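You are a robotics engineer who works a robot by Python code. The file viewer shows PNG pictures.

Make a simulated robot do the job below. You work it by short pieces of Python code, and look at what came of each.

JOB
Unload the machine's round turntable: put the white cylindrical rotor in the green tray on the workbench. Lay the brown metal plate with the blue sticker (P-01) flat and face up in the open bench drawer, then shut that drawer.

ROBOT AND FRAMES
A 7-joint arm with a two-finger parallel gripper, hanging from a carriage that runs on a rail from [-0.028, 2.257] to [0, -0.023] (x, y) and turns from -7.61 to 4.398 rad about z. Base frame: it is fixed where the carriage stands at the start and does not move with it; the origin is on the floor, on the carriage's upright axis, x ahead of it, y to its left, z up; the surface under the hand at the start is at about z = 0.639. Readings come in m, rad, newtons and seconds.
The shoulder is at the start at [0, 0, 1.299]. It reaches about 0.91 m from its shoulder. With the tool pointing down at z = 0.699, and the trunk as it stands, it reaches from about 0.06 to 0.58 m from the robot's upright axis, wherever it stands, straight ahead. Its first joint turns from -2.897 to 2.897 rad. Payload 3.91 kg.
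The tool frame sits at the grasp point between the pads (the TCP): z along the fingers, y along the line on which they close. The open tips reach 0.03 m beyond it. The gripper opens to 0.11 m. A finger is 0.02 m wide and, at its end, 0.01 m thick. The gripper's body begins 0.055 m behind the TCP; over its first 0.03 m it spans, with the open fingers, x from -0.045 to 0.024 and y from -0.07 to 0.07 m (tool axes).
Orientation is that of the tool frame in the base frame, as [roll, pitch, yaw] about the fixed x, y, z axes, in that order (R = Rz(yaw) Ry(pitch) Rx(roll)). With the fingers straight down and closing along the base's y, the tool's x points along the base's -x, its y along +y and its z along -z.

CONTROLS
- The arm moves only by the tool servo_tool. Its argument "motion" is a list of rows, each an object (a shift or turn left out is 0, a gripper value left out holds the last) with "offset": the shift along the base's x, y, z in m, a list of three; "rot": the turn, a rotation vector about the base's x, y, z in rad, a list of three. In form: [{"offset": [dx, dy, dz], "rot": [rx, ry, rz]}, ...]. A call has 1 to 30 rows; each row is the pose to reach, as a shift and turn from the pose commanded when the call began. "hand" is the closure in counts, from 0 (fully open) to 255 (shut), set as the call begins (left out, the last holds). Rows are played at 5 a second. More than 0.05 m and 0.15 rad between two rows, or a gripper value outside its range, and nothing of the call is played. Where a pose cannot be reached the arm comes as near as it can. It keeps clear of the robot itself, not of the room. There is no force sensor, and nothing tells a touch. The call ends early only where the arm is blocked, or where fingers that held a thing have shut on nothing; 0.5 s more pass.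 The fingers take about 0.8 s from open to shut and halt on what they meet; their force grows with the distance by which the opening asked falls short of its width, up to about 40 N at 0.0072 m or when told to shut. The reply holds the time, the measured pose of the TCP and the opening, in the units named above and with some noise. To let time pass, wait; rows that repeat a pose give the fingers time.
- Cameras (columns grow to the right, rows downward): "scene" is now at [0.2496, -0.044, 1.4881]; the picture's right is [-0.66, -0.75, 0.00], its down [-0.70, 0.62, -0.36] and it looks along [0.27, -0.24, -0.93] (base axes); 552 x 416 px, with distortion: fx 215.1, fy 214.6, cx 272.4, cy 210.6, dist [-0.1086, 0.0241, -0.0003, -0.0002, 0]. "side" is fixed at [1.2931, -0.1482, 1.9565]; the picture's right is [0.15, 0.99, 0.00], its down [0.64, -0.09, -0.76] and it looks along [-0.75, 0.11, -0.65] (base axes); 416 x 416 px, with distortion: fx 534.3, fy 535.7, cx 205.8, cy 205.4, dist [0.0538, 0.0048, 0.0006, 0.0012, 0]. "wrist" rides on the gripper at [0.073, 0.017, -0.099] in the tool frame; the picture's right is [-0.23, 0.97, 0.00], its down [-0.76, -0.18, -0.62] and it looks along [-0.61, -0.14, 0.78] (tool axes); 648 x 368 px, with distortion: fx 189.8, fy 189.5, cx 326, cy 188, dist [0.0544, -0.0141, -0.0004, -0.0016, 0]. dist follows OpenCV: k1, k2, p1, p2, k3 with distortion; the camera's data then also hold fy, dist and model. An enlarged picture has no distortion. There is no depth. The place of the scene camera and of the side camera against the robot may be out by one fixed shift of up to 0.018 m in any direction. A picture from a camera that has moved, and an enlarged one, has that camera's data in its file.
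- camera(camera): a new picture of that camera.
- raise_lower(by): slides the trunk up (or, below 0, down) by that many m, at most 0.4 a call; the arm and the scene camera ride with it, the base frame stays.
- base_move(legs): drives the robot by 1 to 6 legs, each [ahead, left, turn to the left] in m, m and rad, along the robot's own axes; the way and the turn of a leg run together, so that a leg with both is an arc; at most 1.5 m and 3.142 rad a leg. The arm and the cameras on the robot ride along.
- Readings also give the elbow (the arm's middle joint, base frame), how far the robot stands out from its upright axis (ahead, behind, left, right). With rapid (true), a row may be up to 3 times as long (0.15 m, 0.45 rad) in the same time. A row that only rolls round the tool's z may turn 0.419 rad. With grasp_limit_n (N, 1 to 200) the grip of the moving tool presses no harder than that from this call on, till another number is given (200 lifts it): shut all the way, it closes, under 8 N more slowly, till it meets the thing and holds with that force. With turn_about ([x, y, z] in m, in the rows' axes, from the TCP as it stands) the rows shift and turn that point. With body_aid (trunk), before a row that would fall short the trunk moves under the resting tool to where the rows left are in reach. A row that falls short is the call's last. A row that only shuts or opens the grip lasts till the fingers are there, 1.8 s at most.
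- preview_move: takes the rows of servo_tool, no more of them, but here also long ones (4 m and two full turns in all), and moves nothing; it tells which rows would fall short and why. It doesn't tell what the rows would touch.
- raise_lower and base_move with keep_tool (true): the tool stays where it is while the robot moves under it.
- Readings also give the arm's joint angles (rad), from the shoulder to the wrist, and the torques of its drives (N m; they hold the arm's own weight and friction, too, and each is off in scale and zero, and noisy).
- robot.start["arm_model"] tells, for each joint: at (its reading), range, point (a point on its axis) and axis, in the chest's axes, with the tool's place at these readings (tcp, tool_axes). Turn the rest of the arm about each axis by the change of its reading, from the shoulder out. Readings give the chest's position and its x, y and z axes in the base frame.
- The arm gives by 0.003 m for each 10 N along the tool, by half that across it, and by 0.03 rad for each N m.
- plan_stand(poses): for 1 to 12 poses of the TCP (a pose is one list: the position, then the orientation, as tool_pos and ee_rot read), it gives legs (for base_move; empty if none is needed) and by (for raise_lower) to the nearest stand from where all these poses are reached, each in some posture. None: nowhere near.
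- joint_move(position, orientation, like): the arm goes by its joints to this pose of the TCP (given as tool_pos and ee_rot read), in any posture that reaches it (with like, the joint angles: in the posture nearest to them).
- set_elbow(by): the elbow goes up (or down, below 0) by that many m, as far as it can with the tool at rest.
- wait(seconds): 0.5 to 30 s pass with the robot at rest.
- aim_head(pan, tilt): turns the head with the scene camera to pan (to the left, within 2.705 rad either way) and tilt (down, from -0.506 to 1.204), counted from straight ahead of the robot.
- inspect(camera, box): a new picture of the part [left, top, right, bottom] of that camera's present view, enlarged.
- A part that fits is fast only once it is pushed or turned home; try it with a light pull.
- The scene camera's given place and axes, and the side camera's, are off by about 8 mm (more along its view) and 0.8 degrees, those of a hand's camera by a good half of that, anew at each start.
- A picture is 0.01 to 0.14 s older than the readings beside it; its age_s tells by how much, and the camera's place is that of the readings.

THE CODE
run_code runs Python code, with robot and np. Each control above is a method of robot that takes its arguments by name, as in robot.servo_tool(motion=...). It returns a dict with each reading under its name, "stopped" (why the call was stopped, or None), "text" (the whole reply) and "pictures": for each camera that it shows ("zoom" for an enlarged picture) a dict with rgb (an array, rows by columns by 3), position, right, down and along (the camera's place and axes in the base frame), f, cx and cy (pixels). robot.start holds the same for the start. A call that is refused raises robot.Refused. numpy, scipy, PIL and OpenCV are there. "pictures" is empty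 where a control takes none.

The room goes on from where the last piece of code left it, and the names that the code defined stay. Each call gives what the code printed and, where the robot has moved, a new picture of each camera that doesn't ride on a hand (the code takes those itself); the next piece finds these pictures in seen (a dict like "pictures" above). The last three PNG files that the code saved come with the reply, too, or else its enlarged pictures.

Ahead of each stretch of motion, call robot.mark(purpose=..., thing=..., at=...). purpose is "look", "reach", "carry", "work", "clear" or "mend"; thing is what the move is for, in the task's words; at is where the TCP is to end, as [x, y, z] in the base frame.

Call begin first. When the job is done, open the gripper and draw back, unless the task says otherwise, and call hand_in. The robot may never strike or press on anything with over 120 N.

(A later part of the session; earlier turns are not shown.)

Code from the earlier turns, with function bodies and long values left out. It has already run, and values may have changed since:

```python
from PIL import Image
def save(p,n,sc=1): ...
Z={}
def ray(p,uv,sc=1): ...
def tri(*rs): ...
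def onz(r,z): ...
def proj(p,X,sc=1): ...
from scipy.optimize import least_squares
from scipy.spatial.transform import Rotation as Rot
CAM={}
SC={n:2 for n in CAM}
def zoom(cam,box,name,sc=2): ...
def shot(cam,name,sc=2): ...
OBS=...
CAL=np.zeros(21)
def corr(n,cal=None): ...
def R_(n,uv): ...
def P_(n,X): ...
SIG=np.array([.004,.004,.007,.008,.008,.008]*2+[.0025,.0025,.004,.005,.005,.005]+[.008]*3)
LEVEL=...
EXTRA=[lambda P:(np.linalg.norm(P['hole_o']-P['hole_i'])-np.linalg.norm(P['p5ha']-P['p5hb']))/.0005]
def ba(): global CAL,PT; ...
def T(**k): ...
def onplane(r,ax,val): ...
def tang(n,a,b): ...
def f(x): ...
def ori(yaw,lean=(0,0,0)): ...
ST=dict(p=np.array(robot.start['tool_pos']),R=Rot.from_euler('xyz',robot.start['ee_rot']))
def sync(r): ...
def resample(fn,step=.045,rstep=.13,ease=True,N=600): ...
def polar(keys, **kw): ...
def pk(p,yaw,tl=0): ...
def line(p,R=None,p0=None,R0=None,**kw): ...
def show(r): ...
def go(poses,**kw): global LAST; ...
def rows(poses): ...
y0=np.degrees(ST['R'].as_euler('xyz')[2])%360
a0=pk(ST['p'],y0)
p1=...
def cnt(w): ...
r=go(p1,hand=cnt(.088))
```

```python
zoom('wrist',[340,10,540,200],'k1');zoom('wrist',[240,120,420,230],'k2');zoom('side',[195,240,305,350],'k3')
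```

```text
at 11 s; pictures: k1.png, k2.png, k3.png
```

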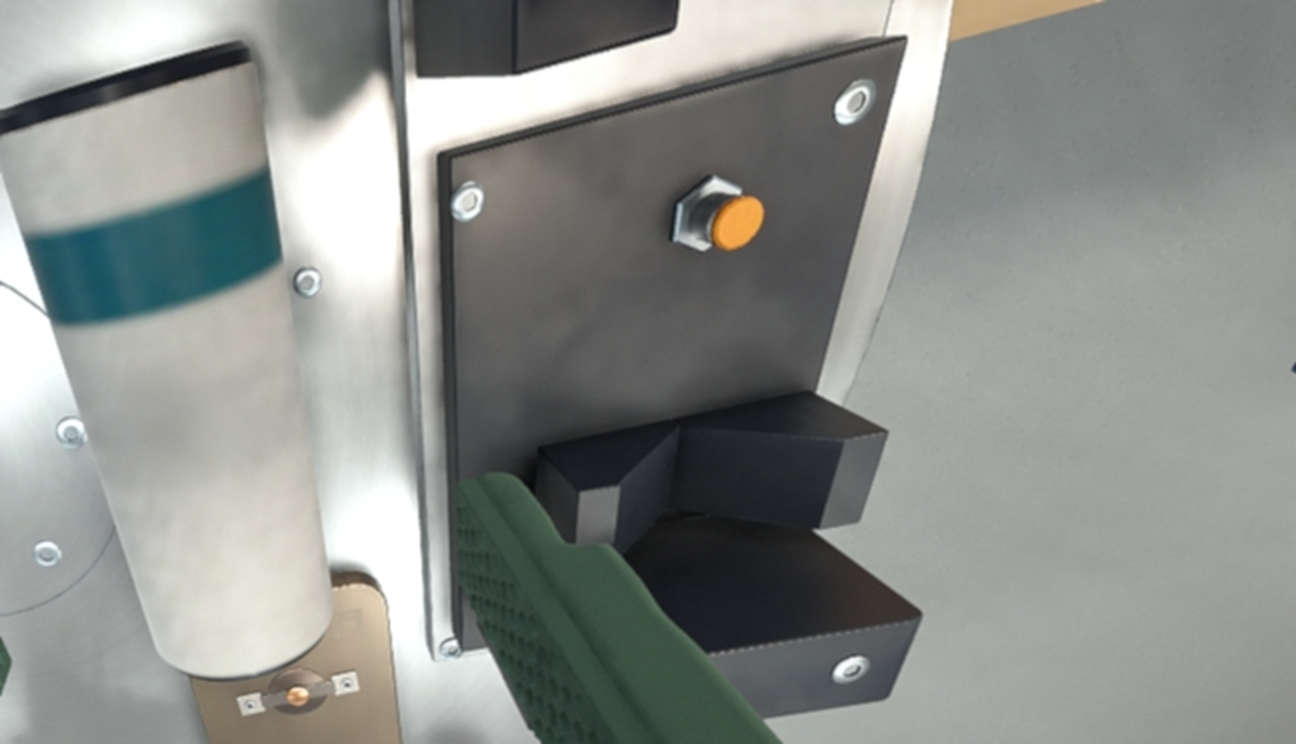

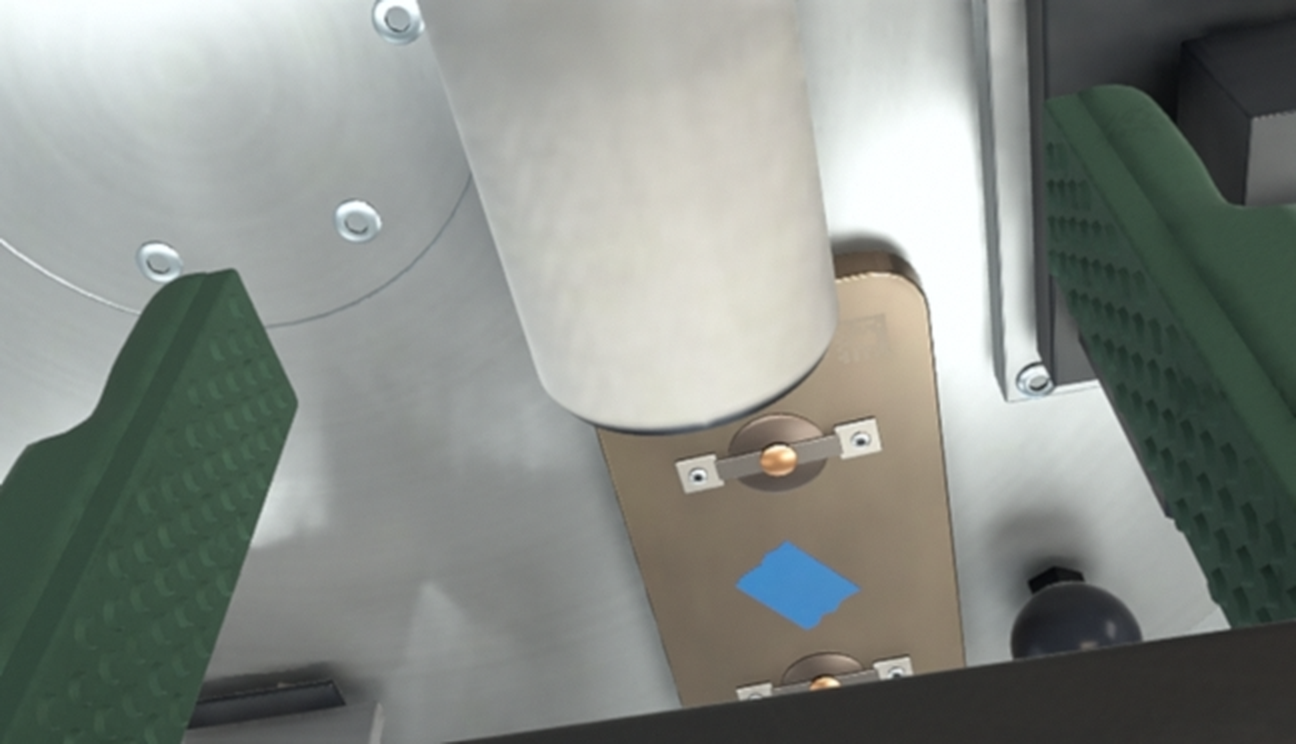

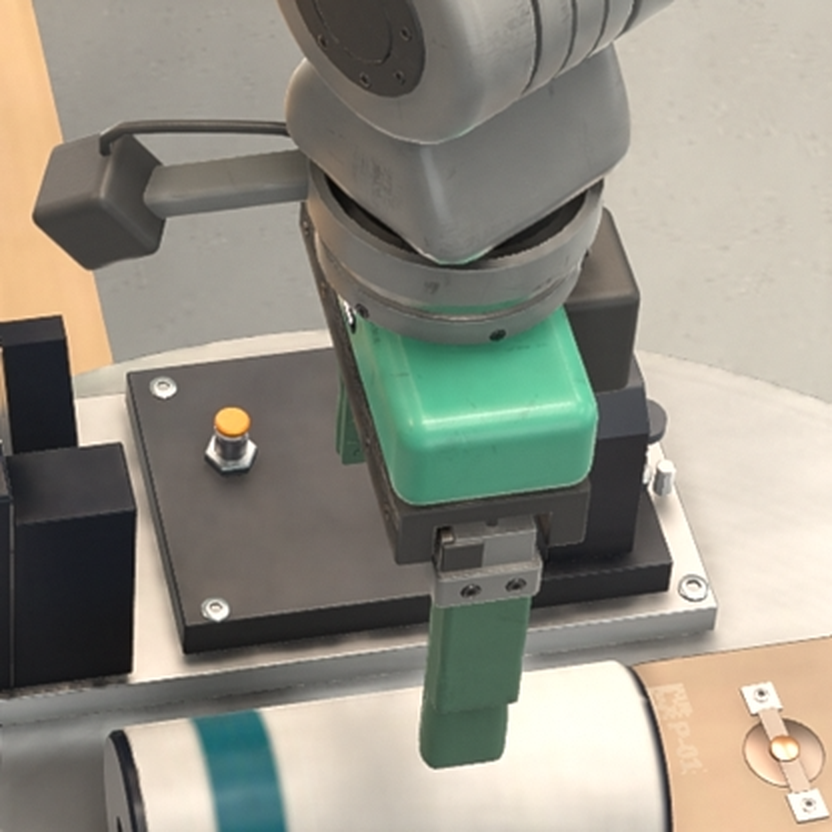

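```python
def add(n,**k):
    for a,uv in k.items(): OBS.setdefault(a,{})[n]=uv
add('k1',fp1=(468,200),fp2=(857,101),orange=(738,222),ft2=(852,668))
add('k2',stud_i=(778,459),s3=(698,475),s4=(861,439),fs_a=(1036,380),hub1=(357,221),hub0=(398,19))
add('b3',hub0=(466,654))
add('i2',ft1=(101,502),ft2=(69,659),orange=(540,531),fp1=(608,384),fp2=(612,622),stud_i=(150,398),s3=(156,352))
T1=(np.array(LAST['tool_pos']),Rot.from_euler('xyz',LAST['ee_rot']))
def tw(T,v): return T[0]+T[1].apply(v)
def chk():
    for v,uv in [((.01,-.0441,.03),(235,269)),((-.01,-.0441,.03),(297,405)),((.01,.0441,.03),(1046,102)),((-.01,.0441,.03),(1050,275))]: print(P_('k2',tw(T1,v)),uv)
    print(P_('k3',tw(T1,(0,-.053,.029))),(463,765))
chk()
sd=ba();chk()
for k in 'stud_o stud_i hole_o hole_i ball fs_a hub0 hub1 p5ha p3hb pscrew rd_s'.split(): print(k,PT[k],sd[k])
def rotorfit():
    L=[tang('b3',(110,342),(660,266)),tang('b3',(135,603),(705,521)),tang('h3',(290,178),(742,341)),tang('h3',(228,362),(670,532)),tang('k1',(3,150),(155,645)),tang('k1',(258,80),(331,600))]
    def f(x):
        A=np.array([x[0],-.03,x[1]]);B=np.array([x[2],.12,x[3]])
        return [abs((P-o)@nn)-x[4] for o,nn in L for P in (A,B)]
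    o=least_squares(f,[.66,1.01,.66,1.01,.03]);print(o.x,np.round(o.fun,4))
    print(T(b3=(97,474),i2=(716,168)),onz(R_('k2',(690,431)),o.x[1]+.028))
rotorfit()
```

```text
[244.1002 277.8019] (235, 269)
[308.7877 414.46  ] (297, 405)
[1026.3621  114.3953] (1046, 102)
[1032.5037  276.0625] (1050, 275)
[441.1977 772.1819] (463, 765)
cost 16.343063215652037 n 127
[[-0.0056 -0.0035 -0.0023]
 [-0.0066  0.0109 -0.0004]
 [ 0.0016  0.0023  0.0044]
 [ 0.0016  0.0096 -0.0012]
 [-0.0008  0.0024  0.0026]
 [-0.0002 -0.0019 -0.0046]
 [ 0.009  -0.002  -0.0064]]
[241.0164 249.1997] (235, 269)
[307.7228 391.7858] (297, 405)
[1048.7675   78.565 ] (1046, 102)
[1053.2528  248.2626] (1050, 275)
[454.358  755.0114] (463, 765)
stud_o [0.6481 0.2395 0.9923] [0.0014 0.0014 0.0035]
stud_i [0.6499 0.1596 0.9922] [0.0015 0.0014 0.0035]
hole_o [0.6205 0.2761 0.9899] [0.0014 0.0013 0.0035]
hole_i [0.6792 0.1316 0.9899] [0.0016 0.0015 0.0035]
ball [0.5853 0.2271 1.0002] [0.0014 0.0014 0.0035]
fs_a [0.5922 0.1488 0.9935] [0.0014 0.0015 0.0035]
hub0 [0.7058 0.0484 0.9804] [0.0017 0.0016 0.0035]
hub1 [0.7279 0.0876 0.9803] [0.0017 0.0015 0.0035]
p5ha [-0.417   0.0752  0.6508] [0.0025 0.0022 0.0042]
p3hb [-0.2253  0.2308  0.6508] [0.0021 0.0017 0.0042]
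pscrew [ 0.2161 -0.2866  0.8075] [0.0019 0.0026 0.0039]
rd_s [0.7031 0.2274 1.3216] [0.0015 0.0015 0.0034]
[0.664  1.0092 0.6629 1.0101 0.0295] [-0.0001  0.0003  0.0002 -0.      0.0002  0.     -0.0005  0.0006 -0.001
  0.0006 -0.     -0.0003]
(array([ 0.6649, -0.0325,  1.0106]), np.float64(0.0)) [0.6637 0.1135 1.0372]
at 11 s; pictures: none, as the robot has not moved
```

```python
w0=Z['w0'];R0=Rot.from_euler('xyz',robot.start['ee_rot'])
Rc0=Rot.from_matrix(np.array([w0['right'],w0['down'],w0['along']]).T)
TC_R=R0.inv()*Rc0;TC_p=R0.inv().apply(w0['position']-np.array(robot.start['tool_pos']));print(TC_p,TC_R.as_matrix().T)
def toolof(n):
    p=Z[n];Rt=Rot.from_matrix(np.array([p['right'],p['down'],p['along']]).T)*TC_R.inv()
    return p['position']-Rt.apply(TC_p),Rt
for n in('w1','k1','k2'): t=toolof(n);print(t[0],t[1].as_euler('xyz'),T1[1].inv().apply(Z[n]['position']-T1[0]))
shot('wrist','tmp');t=toolof('tmp');print(t[0],t[1].as_euler('xyz'))
print(robot.camera(camera='wrist').keys())
```

```text
[ 0.0749  0.017  -0.0982] [[-0.2266  0.974  -0.0014]
 [-0.7612 -0.178  -0.6236]
 [-0.6076 -0.1402  0.7818]]
[0.6598 0.0444 1.1253] [-3.141   0.0005 -1.5584] [ 0.0727  0.0156 -0.0977]
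[0.6598 0.0444 1.1253] [-3.141   0.0005 -1.5584] [ 0.0727  0.0156 -0.0977]
[0.6598 0.0444 1.1253] [-3.141   0.0005 -1.5584] [ 0.0727  0.0156 -0.0977]
[0.6598 0.0444 1.1253] [-3.141   0.0005 -1.5584]
dict_keys(['stopped', 'text', 'taken', 'pictures'])
at 11 s; pictures: tmp.png
```

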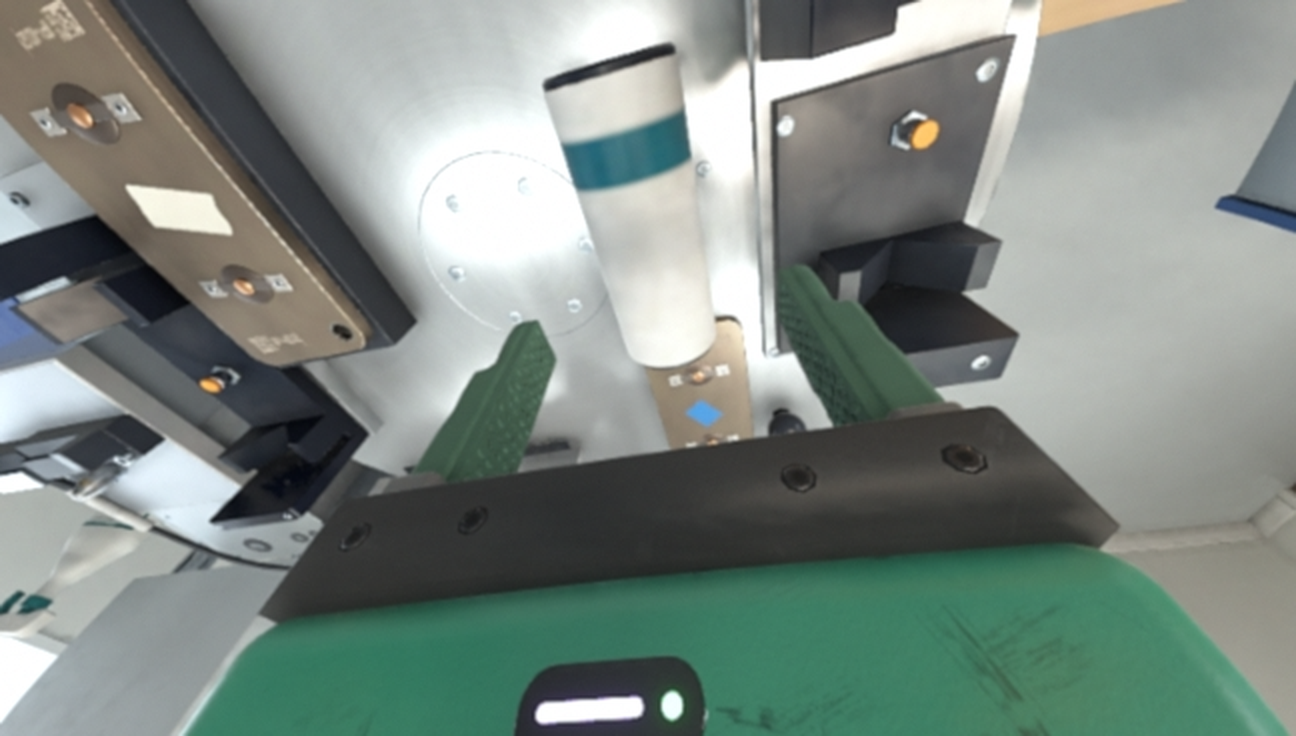

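```python
T1=toolof('k2');chk()
KNOWN=[('k2',tw(T1,v),uv,8.) for v,uv in [((.0097,-.0441,.03),(235,269)),((-.0097,-.0441,.03),(297,405)),((.0097,.0441,.03),(1046,102)),((-.0097,.0441,.03),(1050,272))]]+[('k3',tw(T1,(0,-.053,.029)),(463,765),5.)]
def ba():
    global CAL,PT
    names=[k for k in OBS if len(OBS[k])>1]
    X0=[tri(*[R_(n,uv) for n,uv in OBS[k].items()])[0] for k in names]
    ims={n for k in names for n in OBS[k]}|{k[0] for k in KNOWN}
    def f(x,det=False):
        cal=x[:21];P=dict(zip(names,x[21:].reshape(-1,3)));C={n:corr(n,cal) for n in ims}
        res=list(cal/SIG);D=[]
        for k in names:
            for n,uv in OBS[k].items():
                e=proj(C[n],P[k],SC[n])-uv
                sg=np.hypot(1.2,C[n]['f']*SC[n]*(0.0002 if CAM[n]=='side' else .0012))
                res+=list(e/sg);D.append((k,n,e/sg))
        for n,X,uv,sg in KNOWN: res+=list((proj(C[n],X,SC[n])-uv)/sg)
        res+=[(P[a][2]-P[b][2])/.0004 for a,b in LEVEL]+[g(P) for g in EXTRA]
        return D if det else np.array(res)
    o=least_squares(f,np.r_[CAL,np.ravel(X0)],loss='soft_l1',f_scale=2,x_scale=.01)
    CAL=o.x[:21];PT=dict(zip(names,o.x[21:].reshape(-1,3)))
    cov=np.linalg.inv(o.jac.T@o.jac);sd=np.sqrt(np.diag(cov))
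    print('cost',o.cost,'n',len(o.fun)-len(o.x));print(CAL.reshape(-1,3))
    for k,n,e in f(o.x,True):
        if np.abs(e).max()>2.5: print('big',k,n,e)
    return dict(zip(names,sd[21:].reshape(-1,3)))
sd=ba();chk()
for k in 'stud_o stud_i hole_o hole_i ball fs_a hub0 hub1 p5ha p3hb pscrew rd_s'.split(): print(k,PT[k],sd[k])
rotorfit()
# wrist housing size from j1
wc=tw(T1,(0,0,-.205));print('wrist centre px',P_('j1',wc),'px per cm',np.linalg.norm(P_('j1',wc+[0,.01,0])-P_('j1',wc)))
print('cam px',P_('k3',tw(T1,TC_p)),'px per cm',np.linalg.norm(P_('k3',tw(T1,TC_p)+[0,.01,0])-P_('k3',tw(T1,TC_p))))
```

```text
[233.422  262.2681] (235, 269)
[299.8612 401.9571] (297, 405)
[1029.2865   95.5353] (1046, 102)
[1034.9201  261.2236] (1050, 275)
[462.3496 761.6675] (463, 765)
cost 18.95419225343587 n 137
[[-0.0055 -0.0035 -0.0023]
 [-0.0067  0.0108 -0.0003]
 [ 0.0015  0.0021  0.005 ]
 [ 0.0015  0.0095 -0.0015]
 [-0.0017  0.0015  0.0041]
 [-0.0006 -0.0006 -0.0043]
 [ 0.0096 -0.0019 -0.008 ]]
[234.8618 268.0494] (235, 269)
[301.7593 408.5784] (297, 405)
[1039.6912  100.0413] (1046, 102)
[1044.3663  266.9098] (1050, 275)
[462.0645 756.785 ] (463, 765)
stud_o [0.6486 0.2394 0.9909] [0.0006 0.0008 0.0012]
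stud_i [0.6504 0.1596 0.9909] [0.0005 0.0008 0.0012]
hole_o [0.621  0.276  0.9885] [0.0006 0.0008 0.0013]
hole_i [0.6797 0.1316 0.9886] [0.0006 0.0008 0.0013]
ball [0.5858 0.2271 0.9988] [0.0006 0.0008 0.0013]
fs_a [0.5927 0.1488 0.9921] [0.0006 0.0008 0.0013]
hub0 [0.7062 0.0485 0.979 ] [0.0006 0.0007 0.0013]
hub1 [0.7283 0.0877 0.9789] [0.0006 0.0007 0.0012]
p5ha [-0.4165  0.0752  0.649 ] [0.0018 0.0014 0.0021]
p3hb [-0.2248  0.2308  0.6491] [0.0016 0.0011 0.0021]
pscrew [ 0.2167 -0.2865  0.8059] [0.0014 0.0014 0.0019]
rd_s [0.7035 0.2274 1.3201] [0.0008 0.001  0.0013]
[0.6645 1.0077 0.6633 1.0087 0.0295] [-0.0001  0.0004  0.0002 -0.      0.0002  0.     -0.0005  0.0006 -0.0009
  0.0006 -0.0001 -0.0003]
(array([ 0.6654, -0.0324,  1.0092]), np.float64(0.0)) [0.6643 0.1135 1.0357]
wrist centre px [389.0815 362.1174] px per cm 16.237273665786837
cam px [125.4466 239.1749] px per cm 41.25515010277681
at 11 s; pictures: none, as the robot has not moved
```

```python
robot.mark(purpose='reach',thing='white cylindrical rotor',at=[.664,.0405,1.02])
r=go(line([.664,.0405,1.020],ori(np.radians(-89.4)),step=.025))
r=go([(ST['p'],ST['R'])],hand=255)
shot('wrist','w2');zoom('side',[190,290,310,400],'l1')
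```

```text
{'stopped': None, 'time': 12.8, 'tool_pos': [0.6635, 0.0397, 1.0201], 'ee_rot': [3.139, 0.001, -1.555], 'gripper_width': 0.0882, 'joint angles': [-0.45, 1.459, -1.597, 0.85, 1.506, -1.478, -1.094], 'joint torques': [0.72, 35.32, 8.34, -0.48, 0.02, -0.08, 0.17], 'elbow': [0.3437, -0.0882, 1.2588], 'chest position': [0.0005, 0.0002, 1.2989]}
{'stopped': None, 'time': 13.9, 'tool_pos': [0.6637, 0.0395, 1.0201], 'ee_rot': [-3.141, 0.002, -1.563], 'gripper_width': 0.0596, 'joint angles': [-0.452, 1.459, -1.595, 0.85, 1.504, -1.478, -1.087], 'joint torques': [0.2, 35.24, 8.46, -0.64, 0.1, -0.17, 0.11], 'elbow': [0.3437, -0.0882, 1.2588], 'chest position': [0.0005, 0.0002, 1.2989]}
at 14 s; pictures: scene, side, w2.png, l1.png
```

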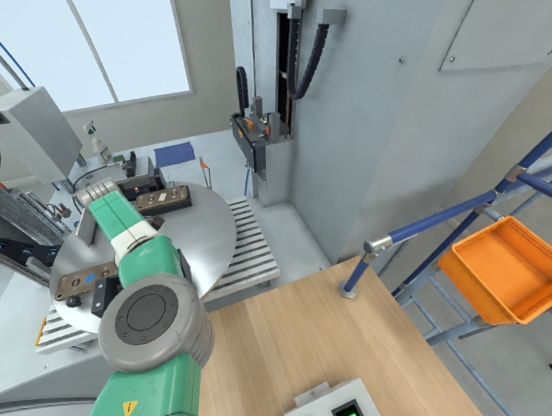

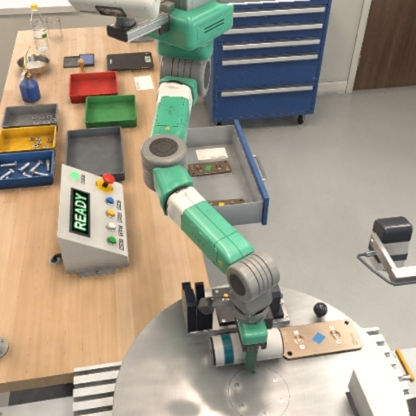

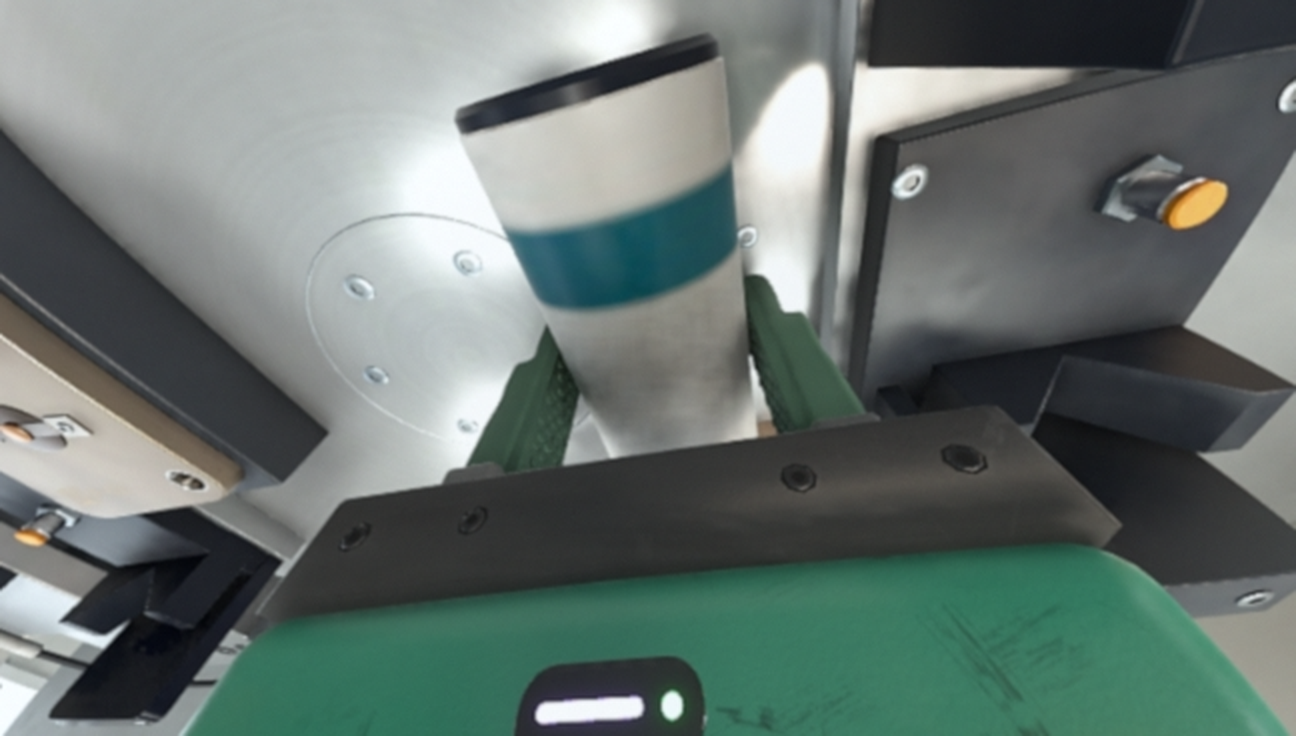

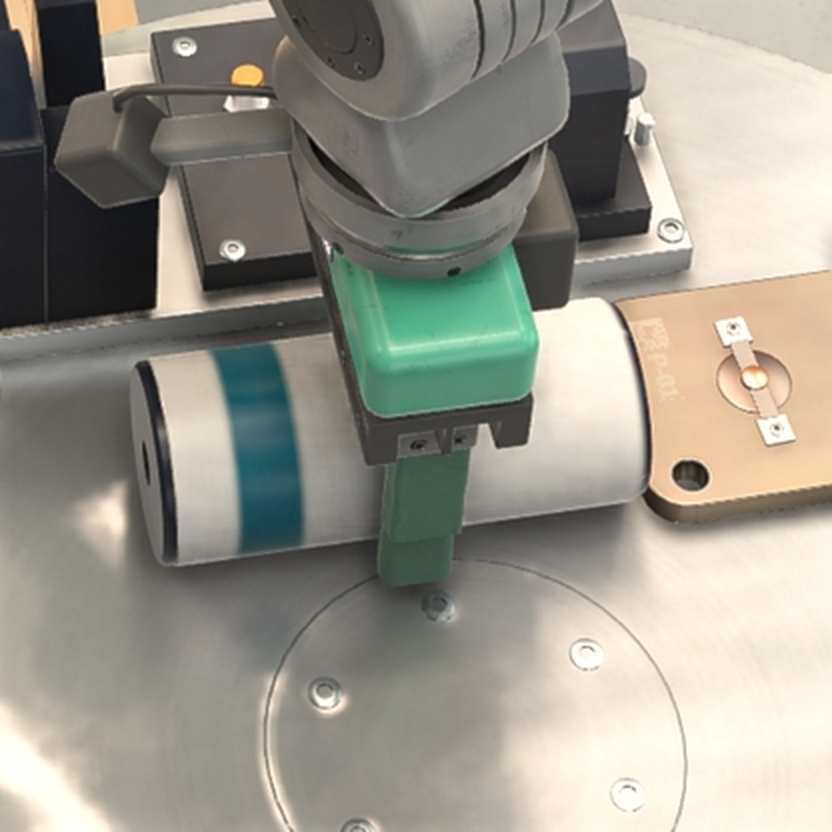

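```python
zoom('wrist',[150,100,290,235],'m1');zoom('wrist',[355,50,640,150],'m2')
print('pole top',T(sc0=(907,272),sc2=(740,492)),T(sc0=(1150,88),sc2=(975,395)),onz(R_('sc0',(847,408)),0.80))
print(T(f1=(180,578),f3=(200,120)),T(f1=(20,652),f3=(207,265)),T(f1=(517,612),f3=(495,158)))
# rim line from two views
oA,nA=tang('f1',(200,572),(640,545));oB,nB=tang('f3',(215,108),(505,15))
d=np.cross(nA,nB);d/=d[1];X=np.linalg.solve(np.array([nA,nB,[0,1,0]]),[nA@oA,nB@oB,-.23]);print('rim',X,d)
for uv in [(177,575),(665,542),(652,315),(194,340)]: print(onz(R_('f1',uv),X[2]))
for uv in [(660,618),(215,412),(635,390)]: print(onz(R_('f1',uv),0.803))
oA,nA=tang('f1',(530,626),(650,619));print('base line', onz(R_('f1',(600,622)),.80), onz(R_('f3',(500,50)),.80))
for tl in (0,6):
  for tgt in ([-.635,-.225,.847],[-.65,-.228,.847]):
    print(tl,tgt,robot.plan_stand(poses=[list(tgt)+list(map(float,ori(np.pi/2,[0,np.radians(tl),0]).as_euler('xyz')))])['text'])
```

```text
pole top (array([ 0.4348, -0.5194,  1.0757]), np.float64(0.0001)) (array([ 0.3925, -0.8468,  1.1766]), np.float64(0.0007)) [ 0.4322 -0.5393  0.8   ]
(array([-0.5529, -0.3306,  0.8355]), np.float64(0.0026)) (array([-0.5049, -0.3952,  0.8352]), np.float64(0.0021)) (array([-0.5052, -0.1934,  0.8394]), np.float64(0.0012))
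rim [-0.5494 -0.23    0.841 ] [0.0296 1.     0.0039]
[-0.5505 -0.3328  0.841 ]
[-0.5483 -0.1285  0.841 ]
[-0.7476 -0.1233  0.841 ]
[-0.7532 -0.3289  0.841 ]
[-0.5496 -0.1334  0.803 ]
[-0.7549 -0.3246  0.803 ]
[-0.7483 -0.134   0.803 ]
base line [-0.5548 -0.1591  0.8   ] [-0.5478 -0.1873  0.8   ]
0 [-0.635, -0.225, 0.847] legs: None
by: None
0 [-0.65, -0.228, 0.847] legs: None
by: None
6 [-0.635, -0.225, 0.847] legs: [[0.0145, -0.0133, 0.0]]
by: -0.2
6 [-0.65, -0.228, 0.847] legs: [[0.0145, -0.0133, 0.0]]
by: -0.2
at 14 s; pictures: scene, side, m1.png, m2.png
```

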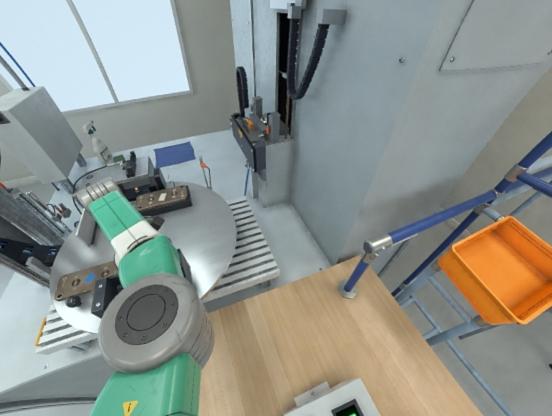

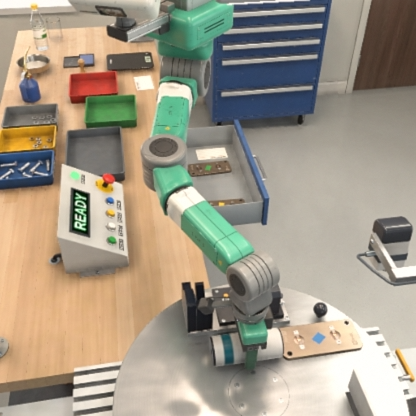

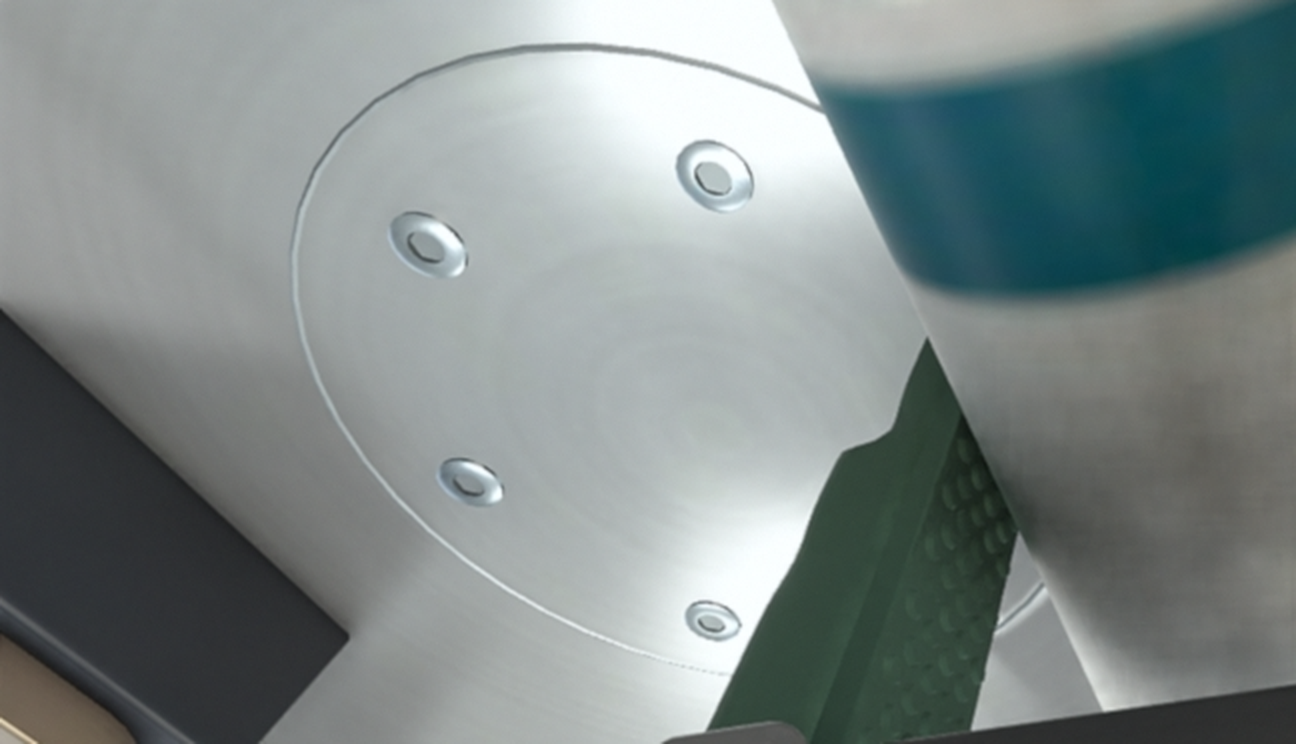

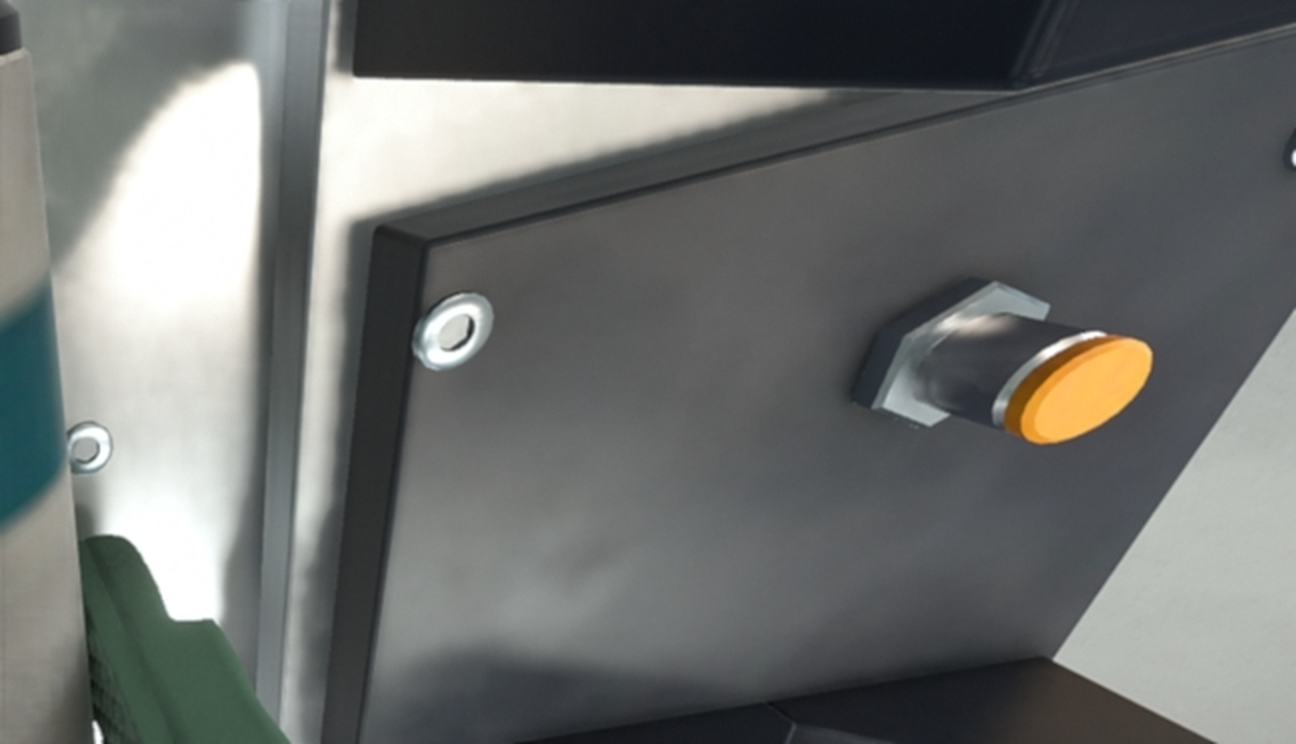

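```python
add('m1',hub2=(713,177),hub3=(423,246),hub4=(468,484),hub5=(711,622));add('m2',fp1=(457,331),orange=(1088,391),ts=(90,448))
add('h3',hub3=(631,180),hub4=(532,96),hub5=(407,103),ts=(486,524));add('k1',ts=(308,282))
robot.mark(purpose='carry',thing='white cylindrical rotor',at=[-.638,-.224,.846])
top=np.array([.660,.034,1.145])
pa=line(top,step=.025)
pb=polar([pk(top,-89.4),[-17,.53,1.16,-108,0],[-78,.43,1.15,-176,0],[-140,.54,1.10,-248,0],pk([-.638,-.224,1.06],-269.5)],step=.0497,rstep=.149,ease=False)
print(len(pb));print(robot.preview_move(motion=rows([pa[-1]]+pb[1::2]+[pb[-1]]))['text'])
r=go(pa)
shot('wrist','w3');zoom('side',[190,230,370,400],'l2')
```

```text
31
every row is in reach
time: 15.4
tool_pos: [0.6615, 0.0326, 1.0988]
ee_rot: [-3.138, 0.002, -1.558]
gripper_width: 0.0001
joint angles: [-0.419, 1.569, -1.55, 0.904, 1.557, -1.581, -1.072]
joint torques: [0.13, 34.88, 9.18, -0.66, 0.06, -0.1, 0.18]
elbow: [0.3422, -0.1034, 1.3007]
joints allow a turn about the tool's z of: [4.014, -1.92]
trunk travel left (down, up): [-0.222, 0.358]
robot x, y, heading: [0.0012, -0.0019, -0.809]
stands out: [0.494, 0.094, 0.562, 0.094]
chest position: [0.0003, 0.0001, 1.2993]
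chest axes: [[0.6866, -0.727, 0.0], [0.727, 0.6866, -0.0002], [0.0001, 0.0001, 1.0]]
head pan, tilt: [0.452, 0.801]
stopped in row 5: the held thing left the tool; the commanded pose is now the measured one
at 16 s; pictures: scene, side, w3.png, l2.png
```

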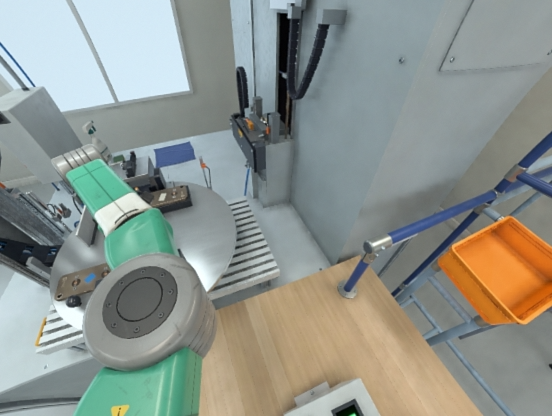

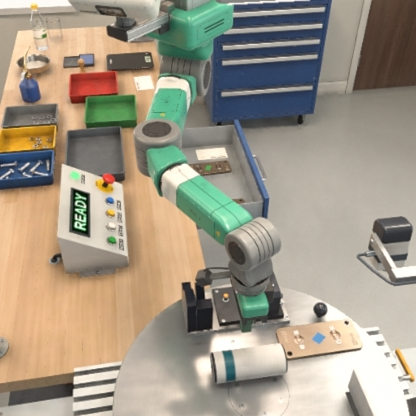

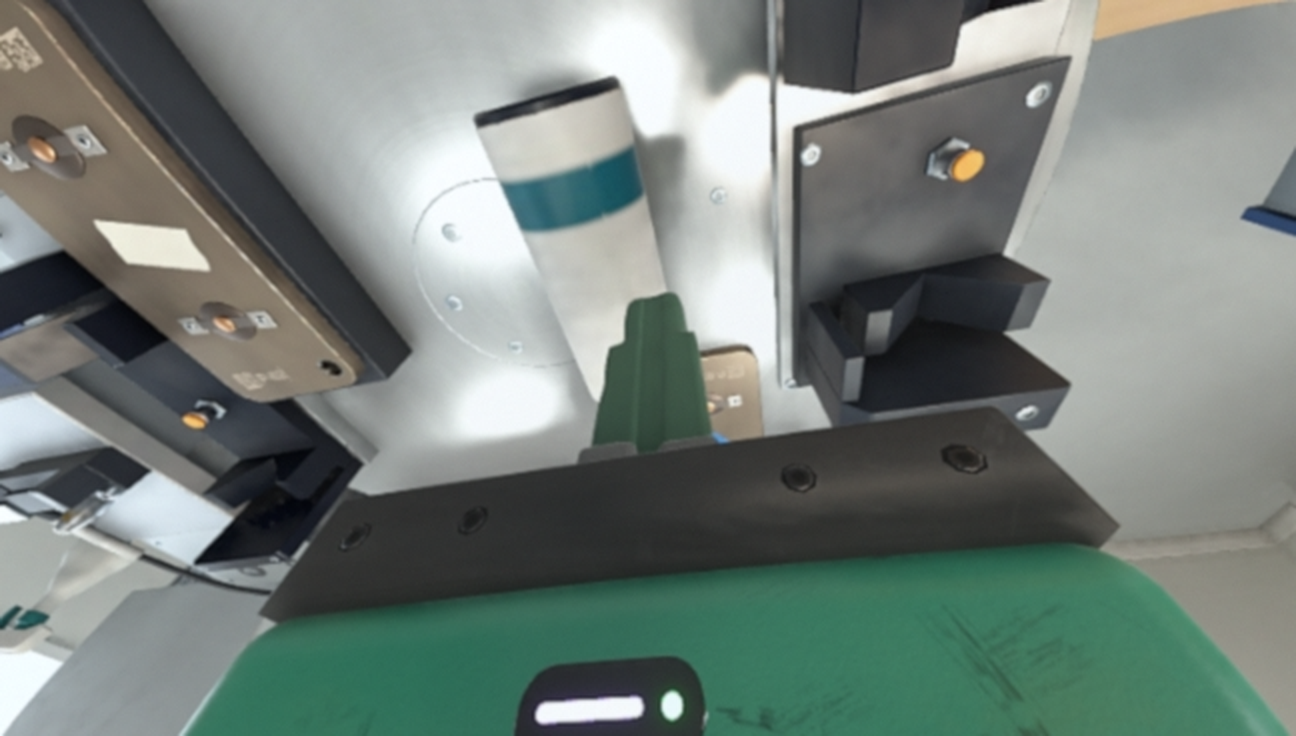

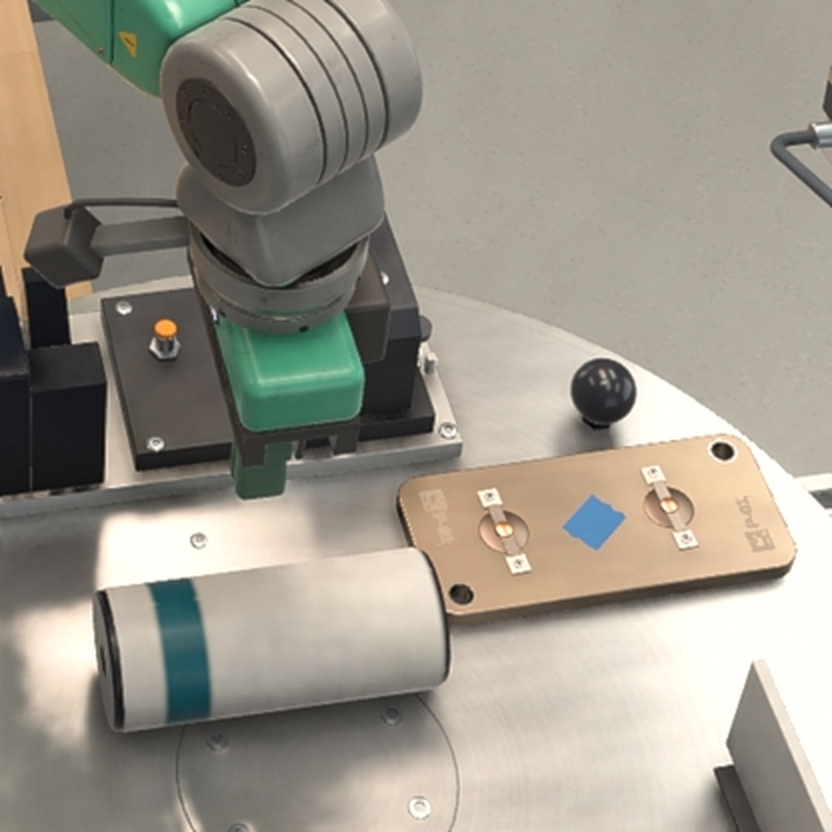

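```python
zoom('side',[200,315,300,410],'n1');zoom('wrist',[220,20,400,215],'n2')
im=np.vstack([Z[n]['rgb'][125:250,170:520] for n in('w0','w1','w2','w3')])
Image.fromarray(im).resize((1050,1500),Image.LANCZOS).save('cmp.png')
```

```text
at 17 s; pictures: n1.png, n2.png, cmp.png
```

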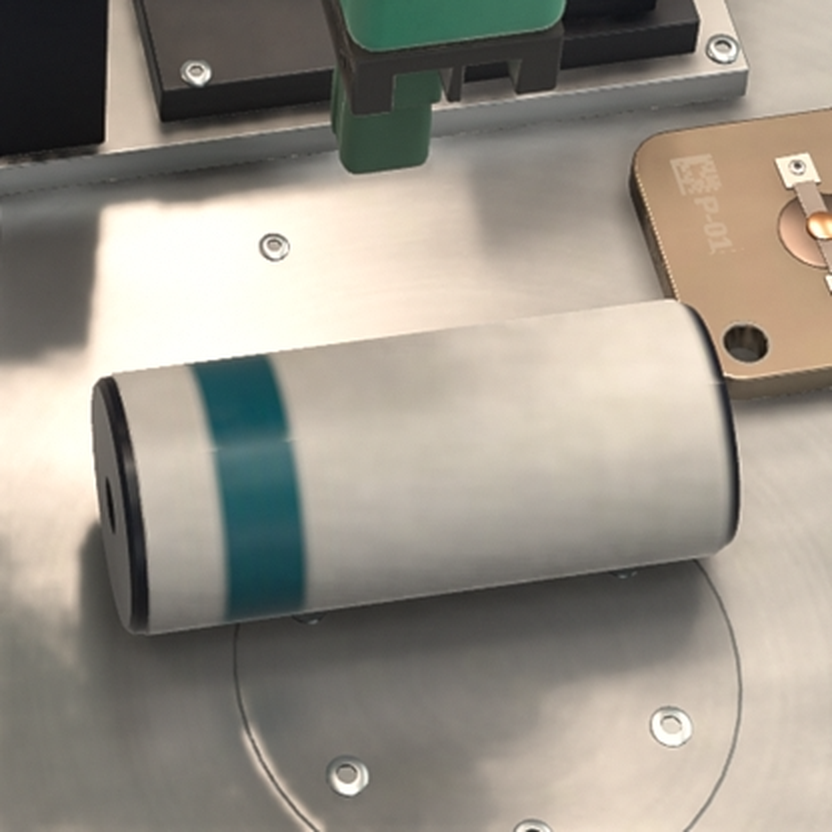

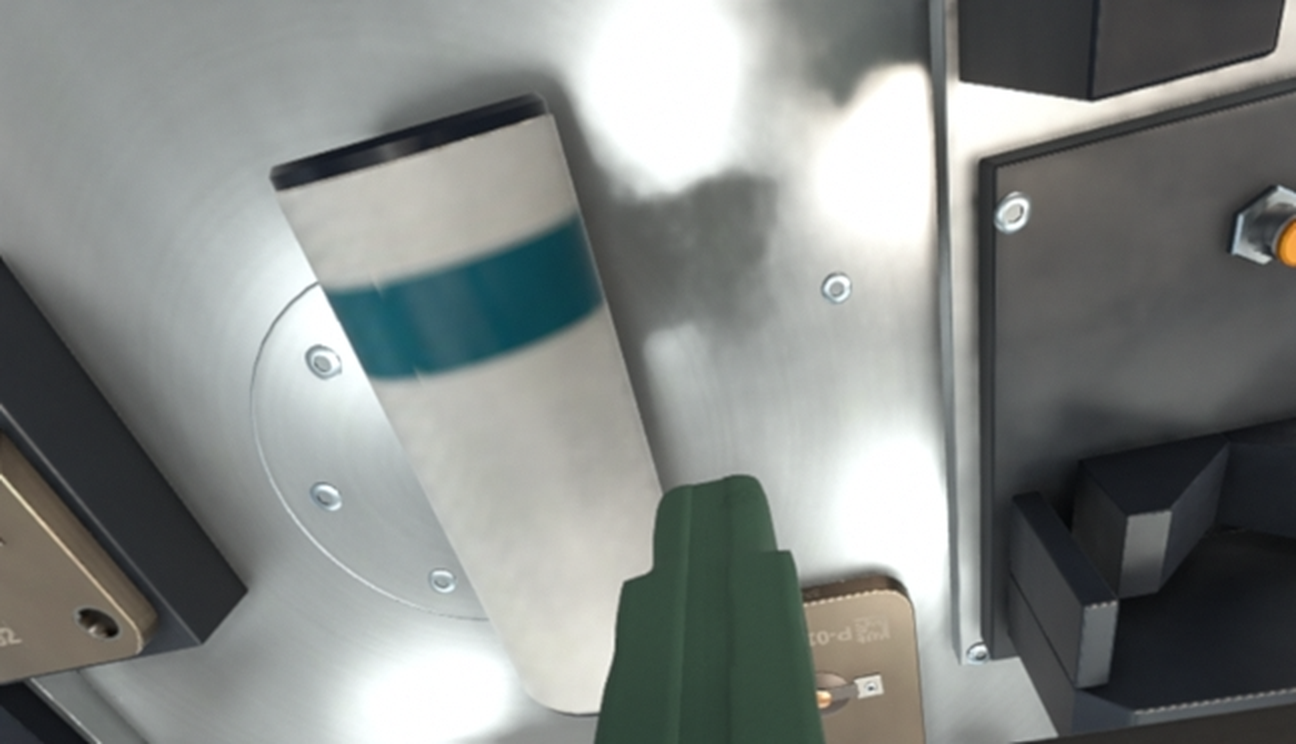

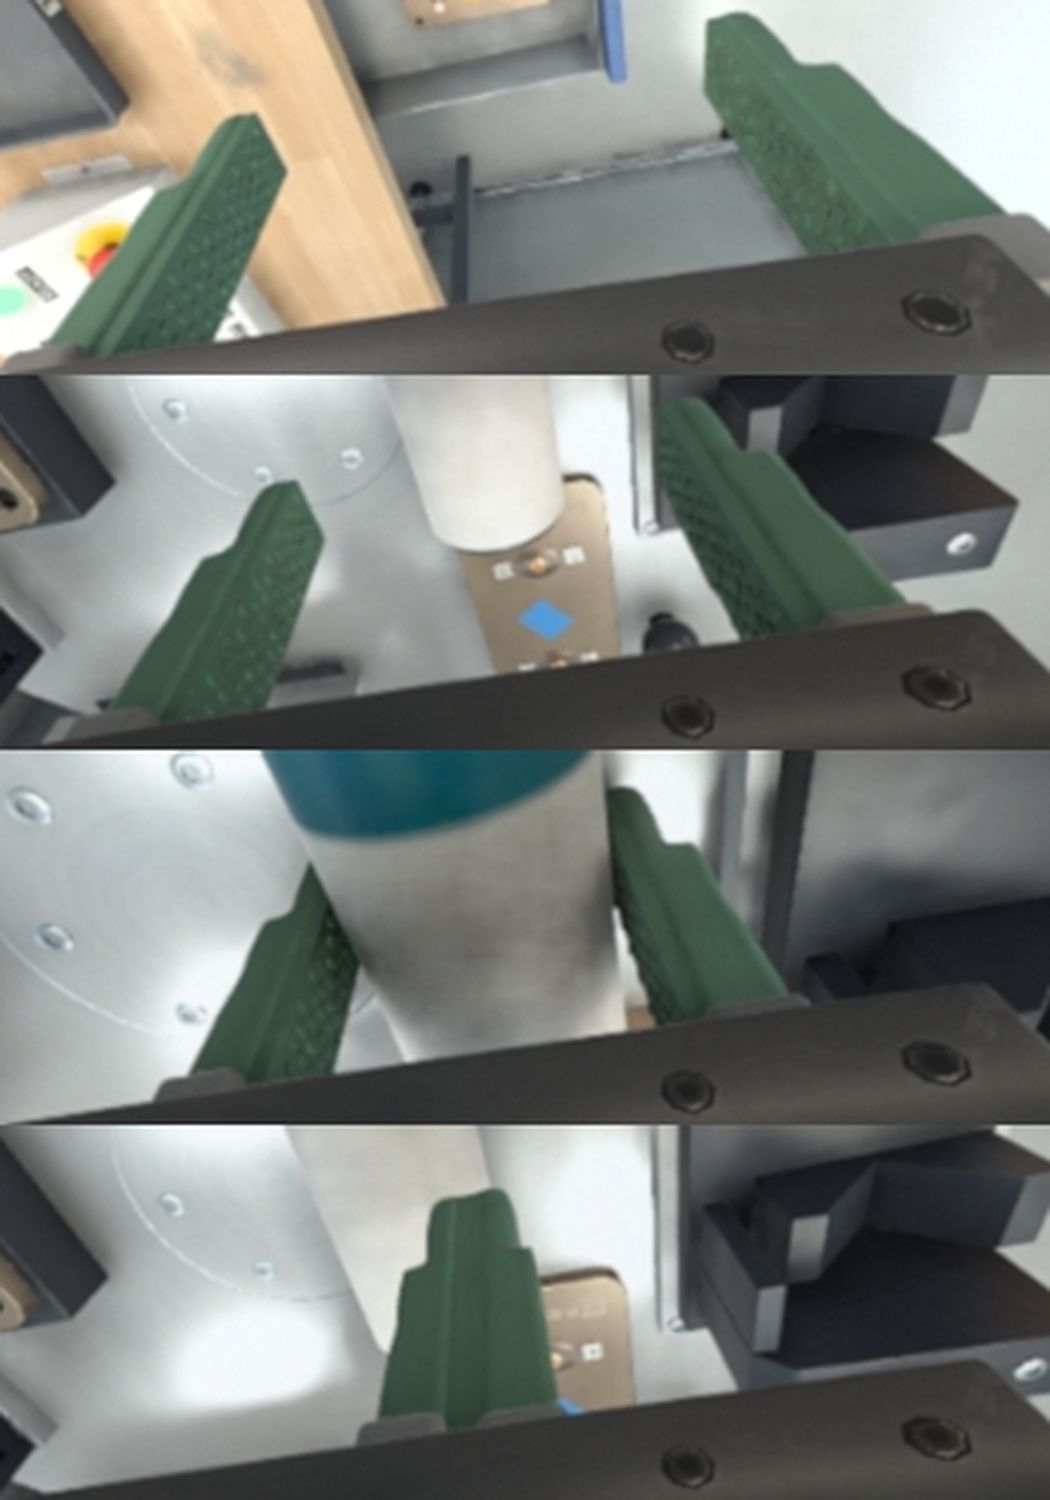

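```python
add('n2',hub3=(322,361),hub4=(326,496),hub5=(442,581),ts=(837,288),fp1=(1014,212),fs_a=(978,653),s4=(870,686))
add('n1',hub3=(347,775),hub5=(671,725),ts=(274,245))
LEVEL+= [('hub3','hub1'),('hub4','hub0')]
sd=ba()
for k in 'stud_o stud_i hole_o hole_i ball fs_a hub0 hub1 ts p5ha p3hb pscrew rd_s'.split(): print(k,PT[k],sd[k])
def rfit(L,x0=.7):
    def f(x):
        A=np.array([x[0],-.03,x[1]]);B=np.array([x[2],.12,x[3]])
        return [abs((P-o)@nn)-x[4] for o,nn in L for P in (A,B)]
    o=least_squares(f,[x0,1.01,x0,1.01,.03]);print(o.x,np.round(o.fun,4));return o.x
x=rfit([tang('n1',(125,373),(670,299)),tang('n1',(155,633),(715,556)),tang('n2',(282,200),(520,680)),tang('n2',(555,125),(660,480))])
print(onz(R_('n1',(109,505)),x[1]))
zoom('side',[200,315,300,410],'n3')
print(np.abs(Z['n3']['rgb'].astype(int)-Z['n1']['rgb']).mean())
```

```text
cost 70.39702299790716 n 171
[[-0.0056 -0.0047 -0.0032]
 [-0.0086  0.0124  0.0004]
 [ 0.0024  0.0014  0.0085]
 [ 0.002   0.0084 -0.0007]
 [-0.001   0.0022  0.0046]
 [ 0.0046 -0.0027 -0.0076]
 [ 0.0107 -0.002  -0.0096]]
big s4 n2 [-3.1898  0.2251]
big fs_a n2 [-3.2     0.1433]
big fp1 n2 [-6.6266  0.9296]
big hub3 n2 [-3.7196  1.2486]
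big hub4 n2 [-3.4029  0.2006]
big hub5 n2 [-3.1016  0.4042]
big ts n2 [-4.2623  0.6212]
stud_o [0.6484 0.2378 0.9913] [0.0006 0.0007 0.0012]
stud_i [0.6502 0.1582 0.9912] [0.0005 0.0007 0.0012]
hole_o [0.6209 0.2743 0.9889] [0.0006 0.0007 0.0012]
hole_i [0.6794 0.1302 0.989 ] [0.0006 0.0007 0.0012]
ball [0.5858 0.2255 0.9992] [0.0006 0.0007 0.0012]
fs_a [0.5924 0.1475 0.9923] [0.0006 0.0007 0.0012]
hub0 [0.706  0.0476 0.9803] [0.0006 0.0007 0.0012]
hub1 [0.728  0.0866 0.9798] [0.0006 0.0007 0.0011]
ts [0.6269 0.0208 0.9794] [0.0005 0.0006 0.0012]
p5ha [-0.4193  0.0741  0.6467] [0.0011 0.0011 0.0017]
p3hb [-0.2274  0.2298  0.6467] [0.001  0.0009 0.0017]
pscrew [ 0.2167 -0.2866  0.8062] [0.0014 0.0011 0.0019]
rd_s [0.7036 0.226  1.3195] [0.0008 0.0009 0.0012]
[0.7126 1.0066 0.7118 1.0067 0.0301] [-0.0004 -0.0002 -0.0005  0.0001 -0.0002  0.0007 -0.0003  0.0009]
[ 0.7123 -0.0365  1.0066]
0.8019773946005917
at 17 s; pictures: n3.png
```

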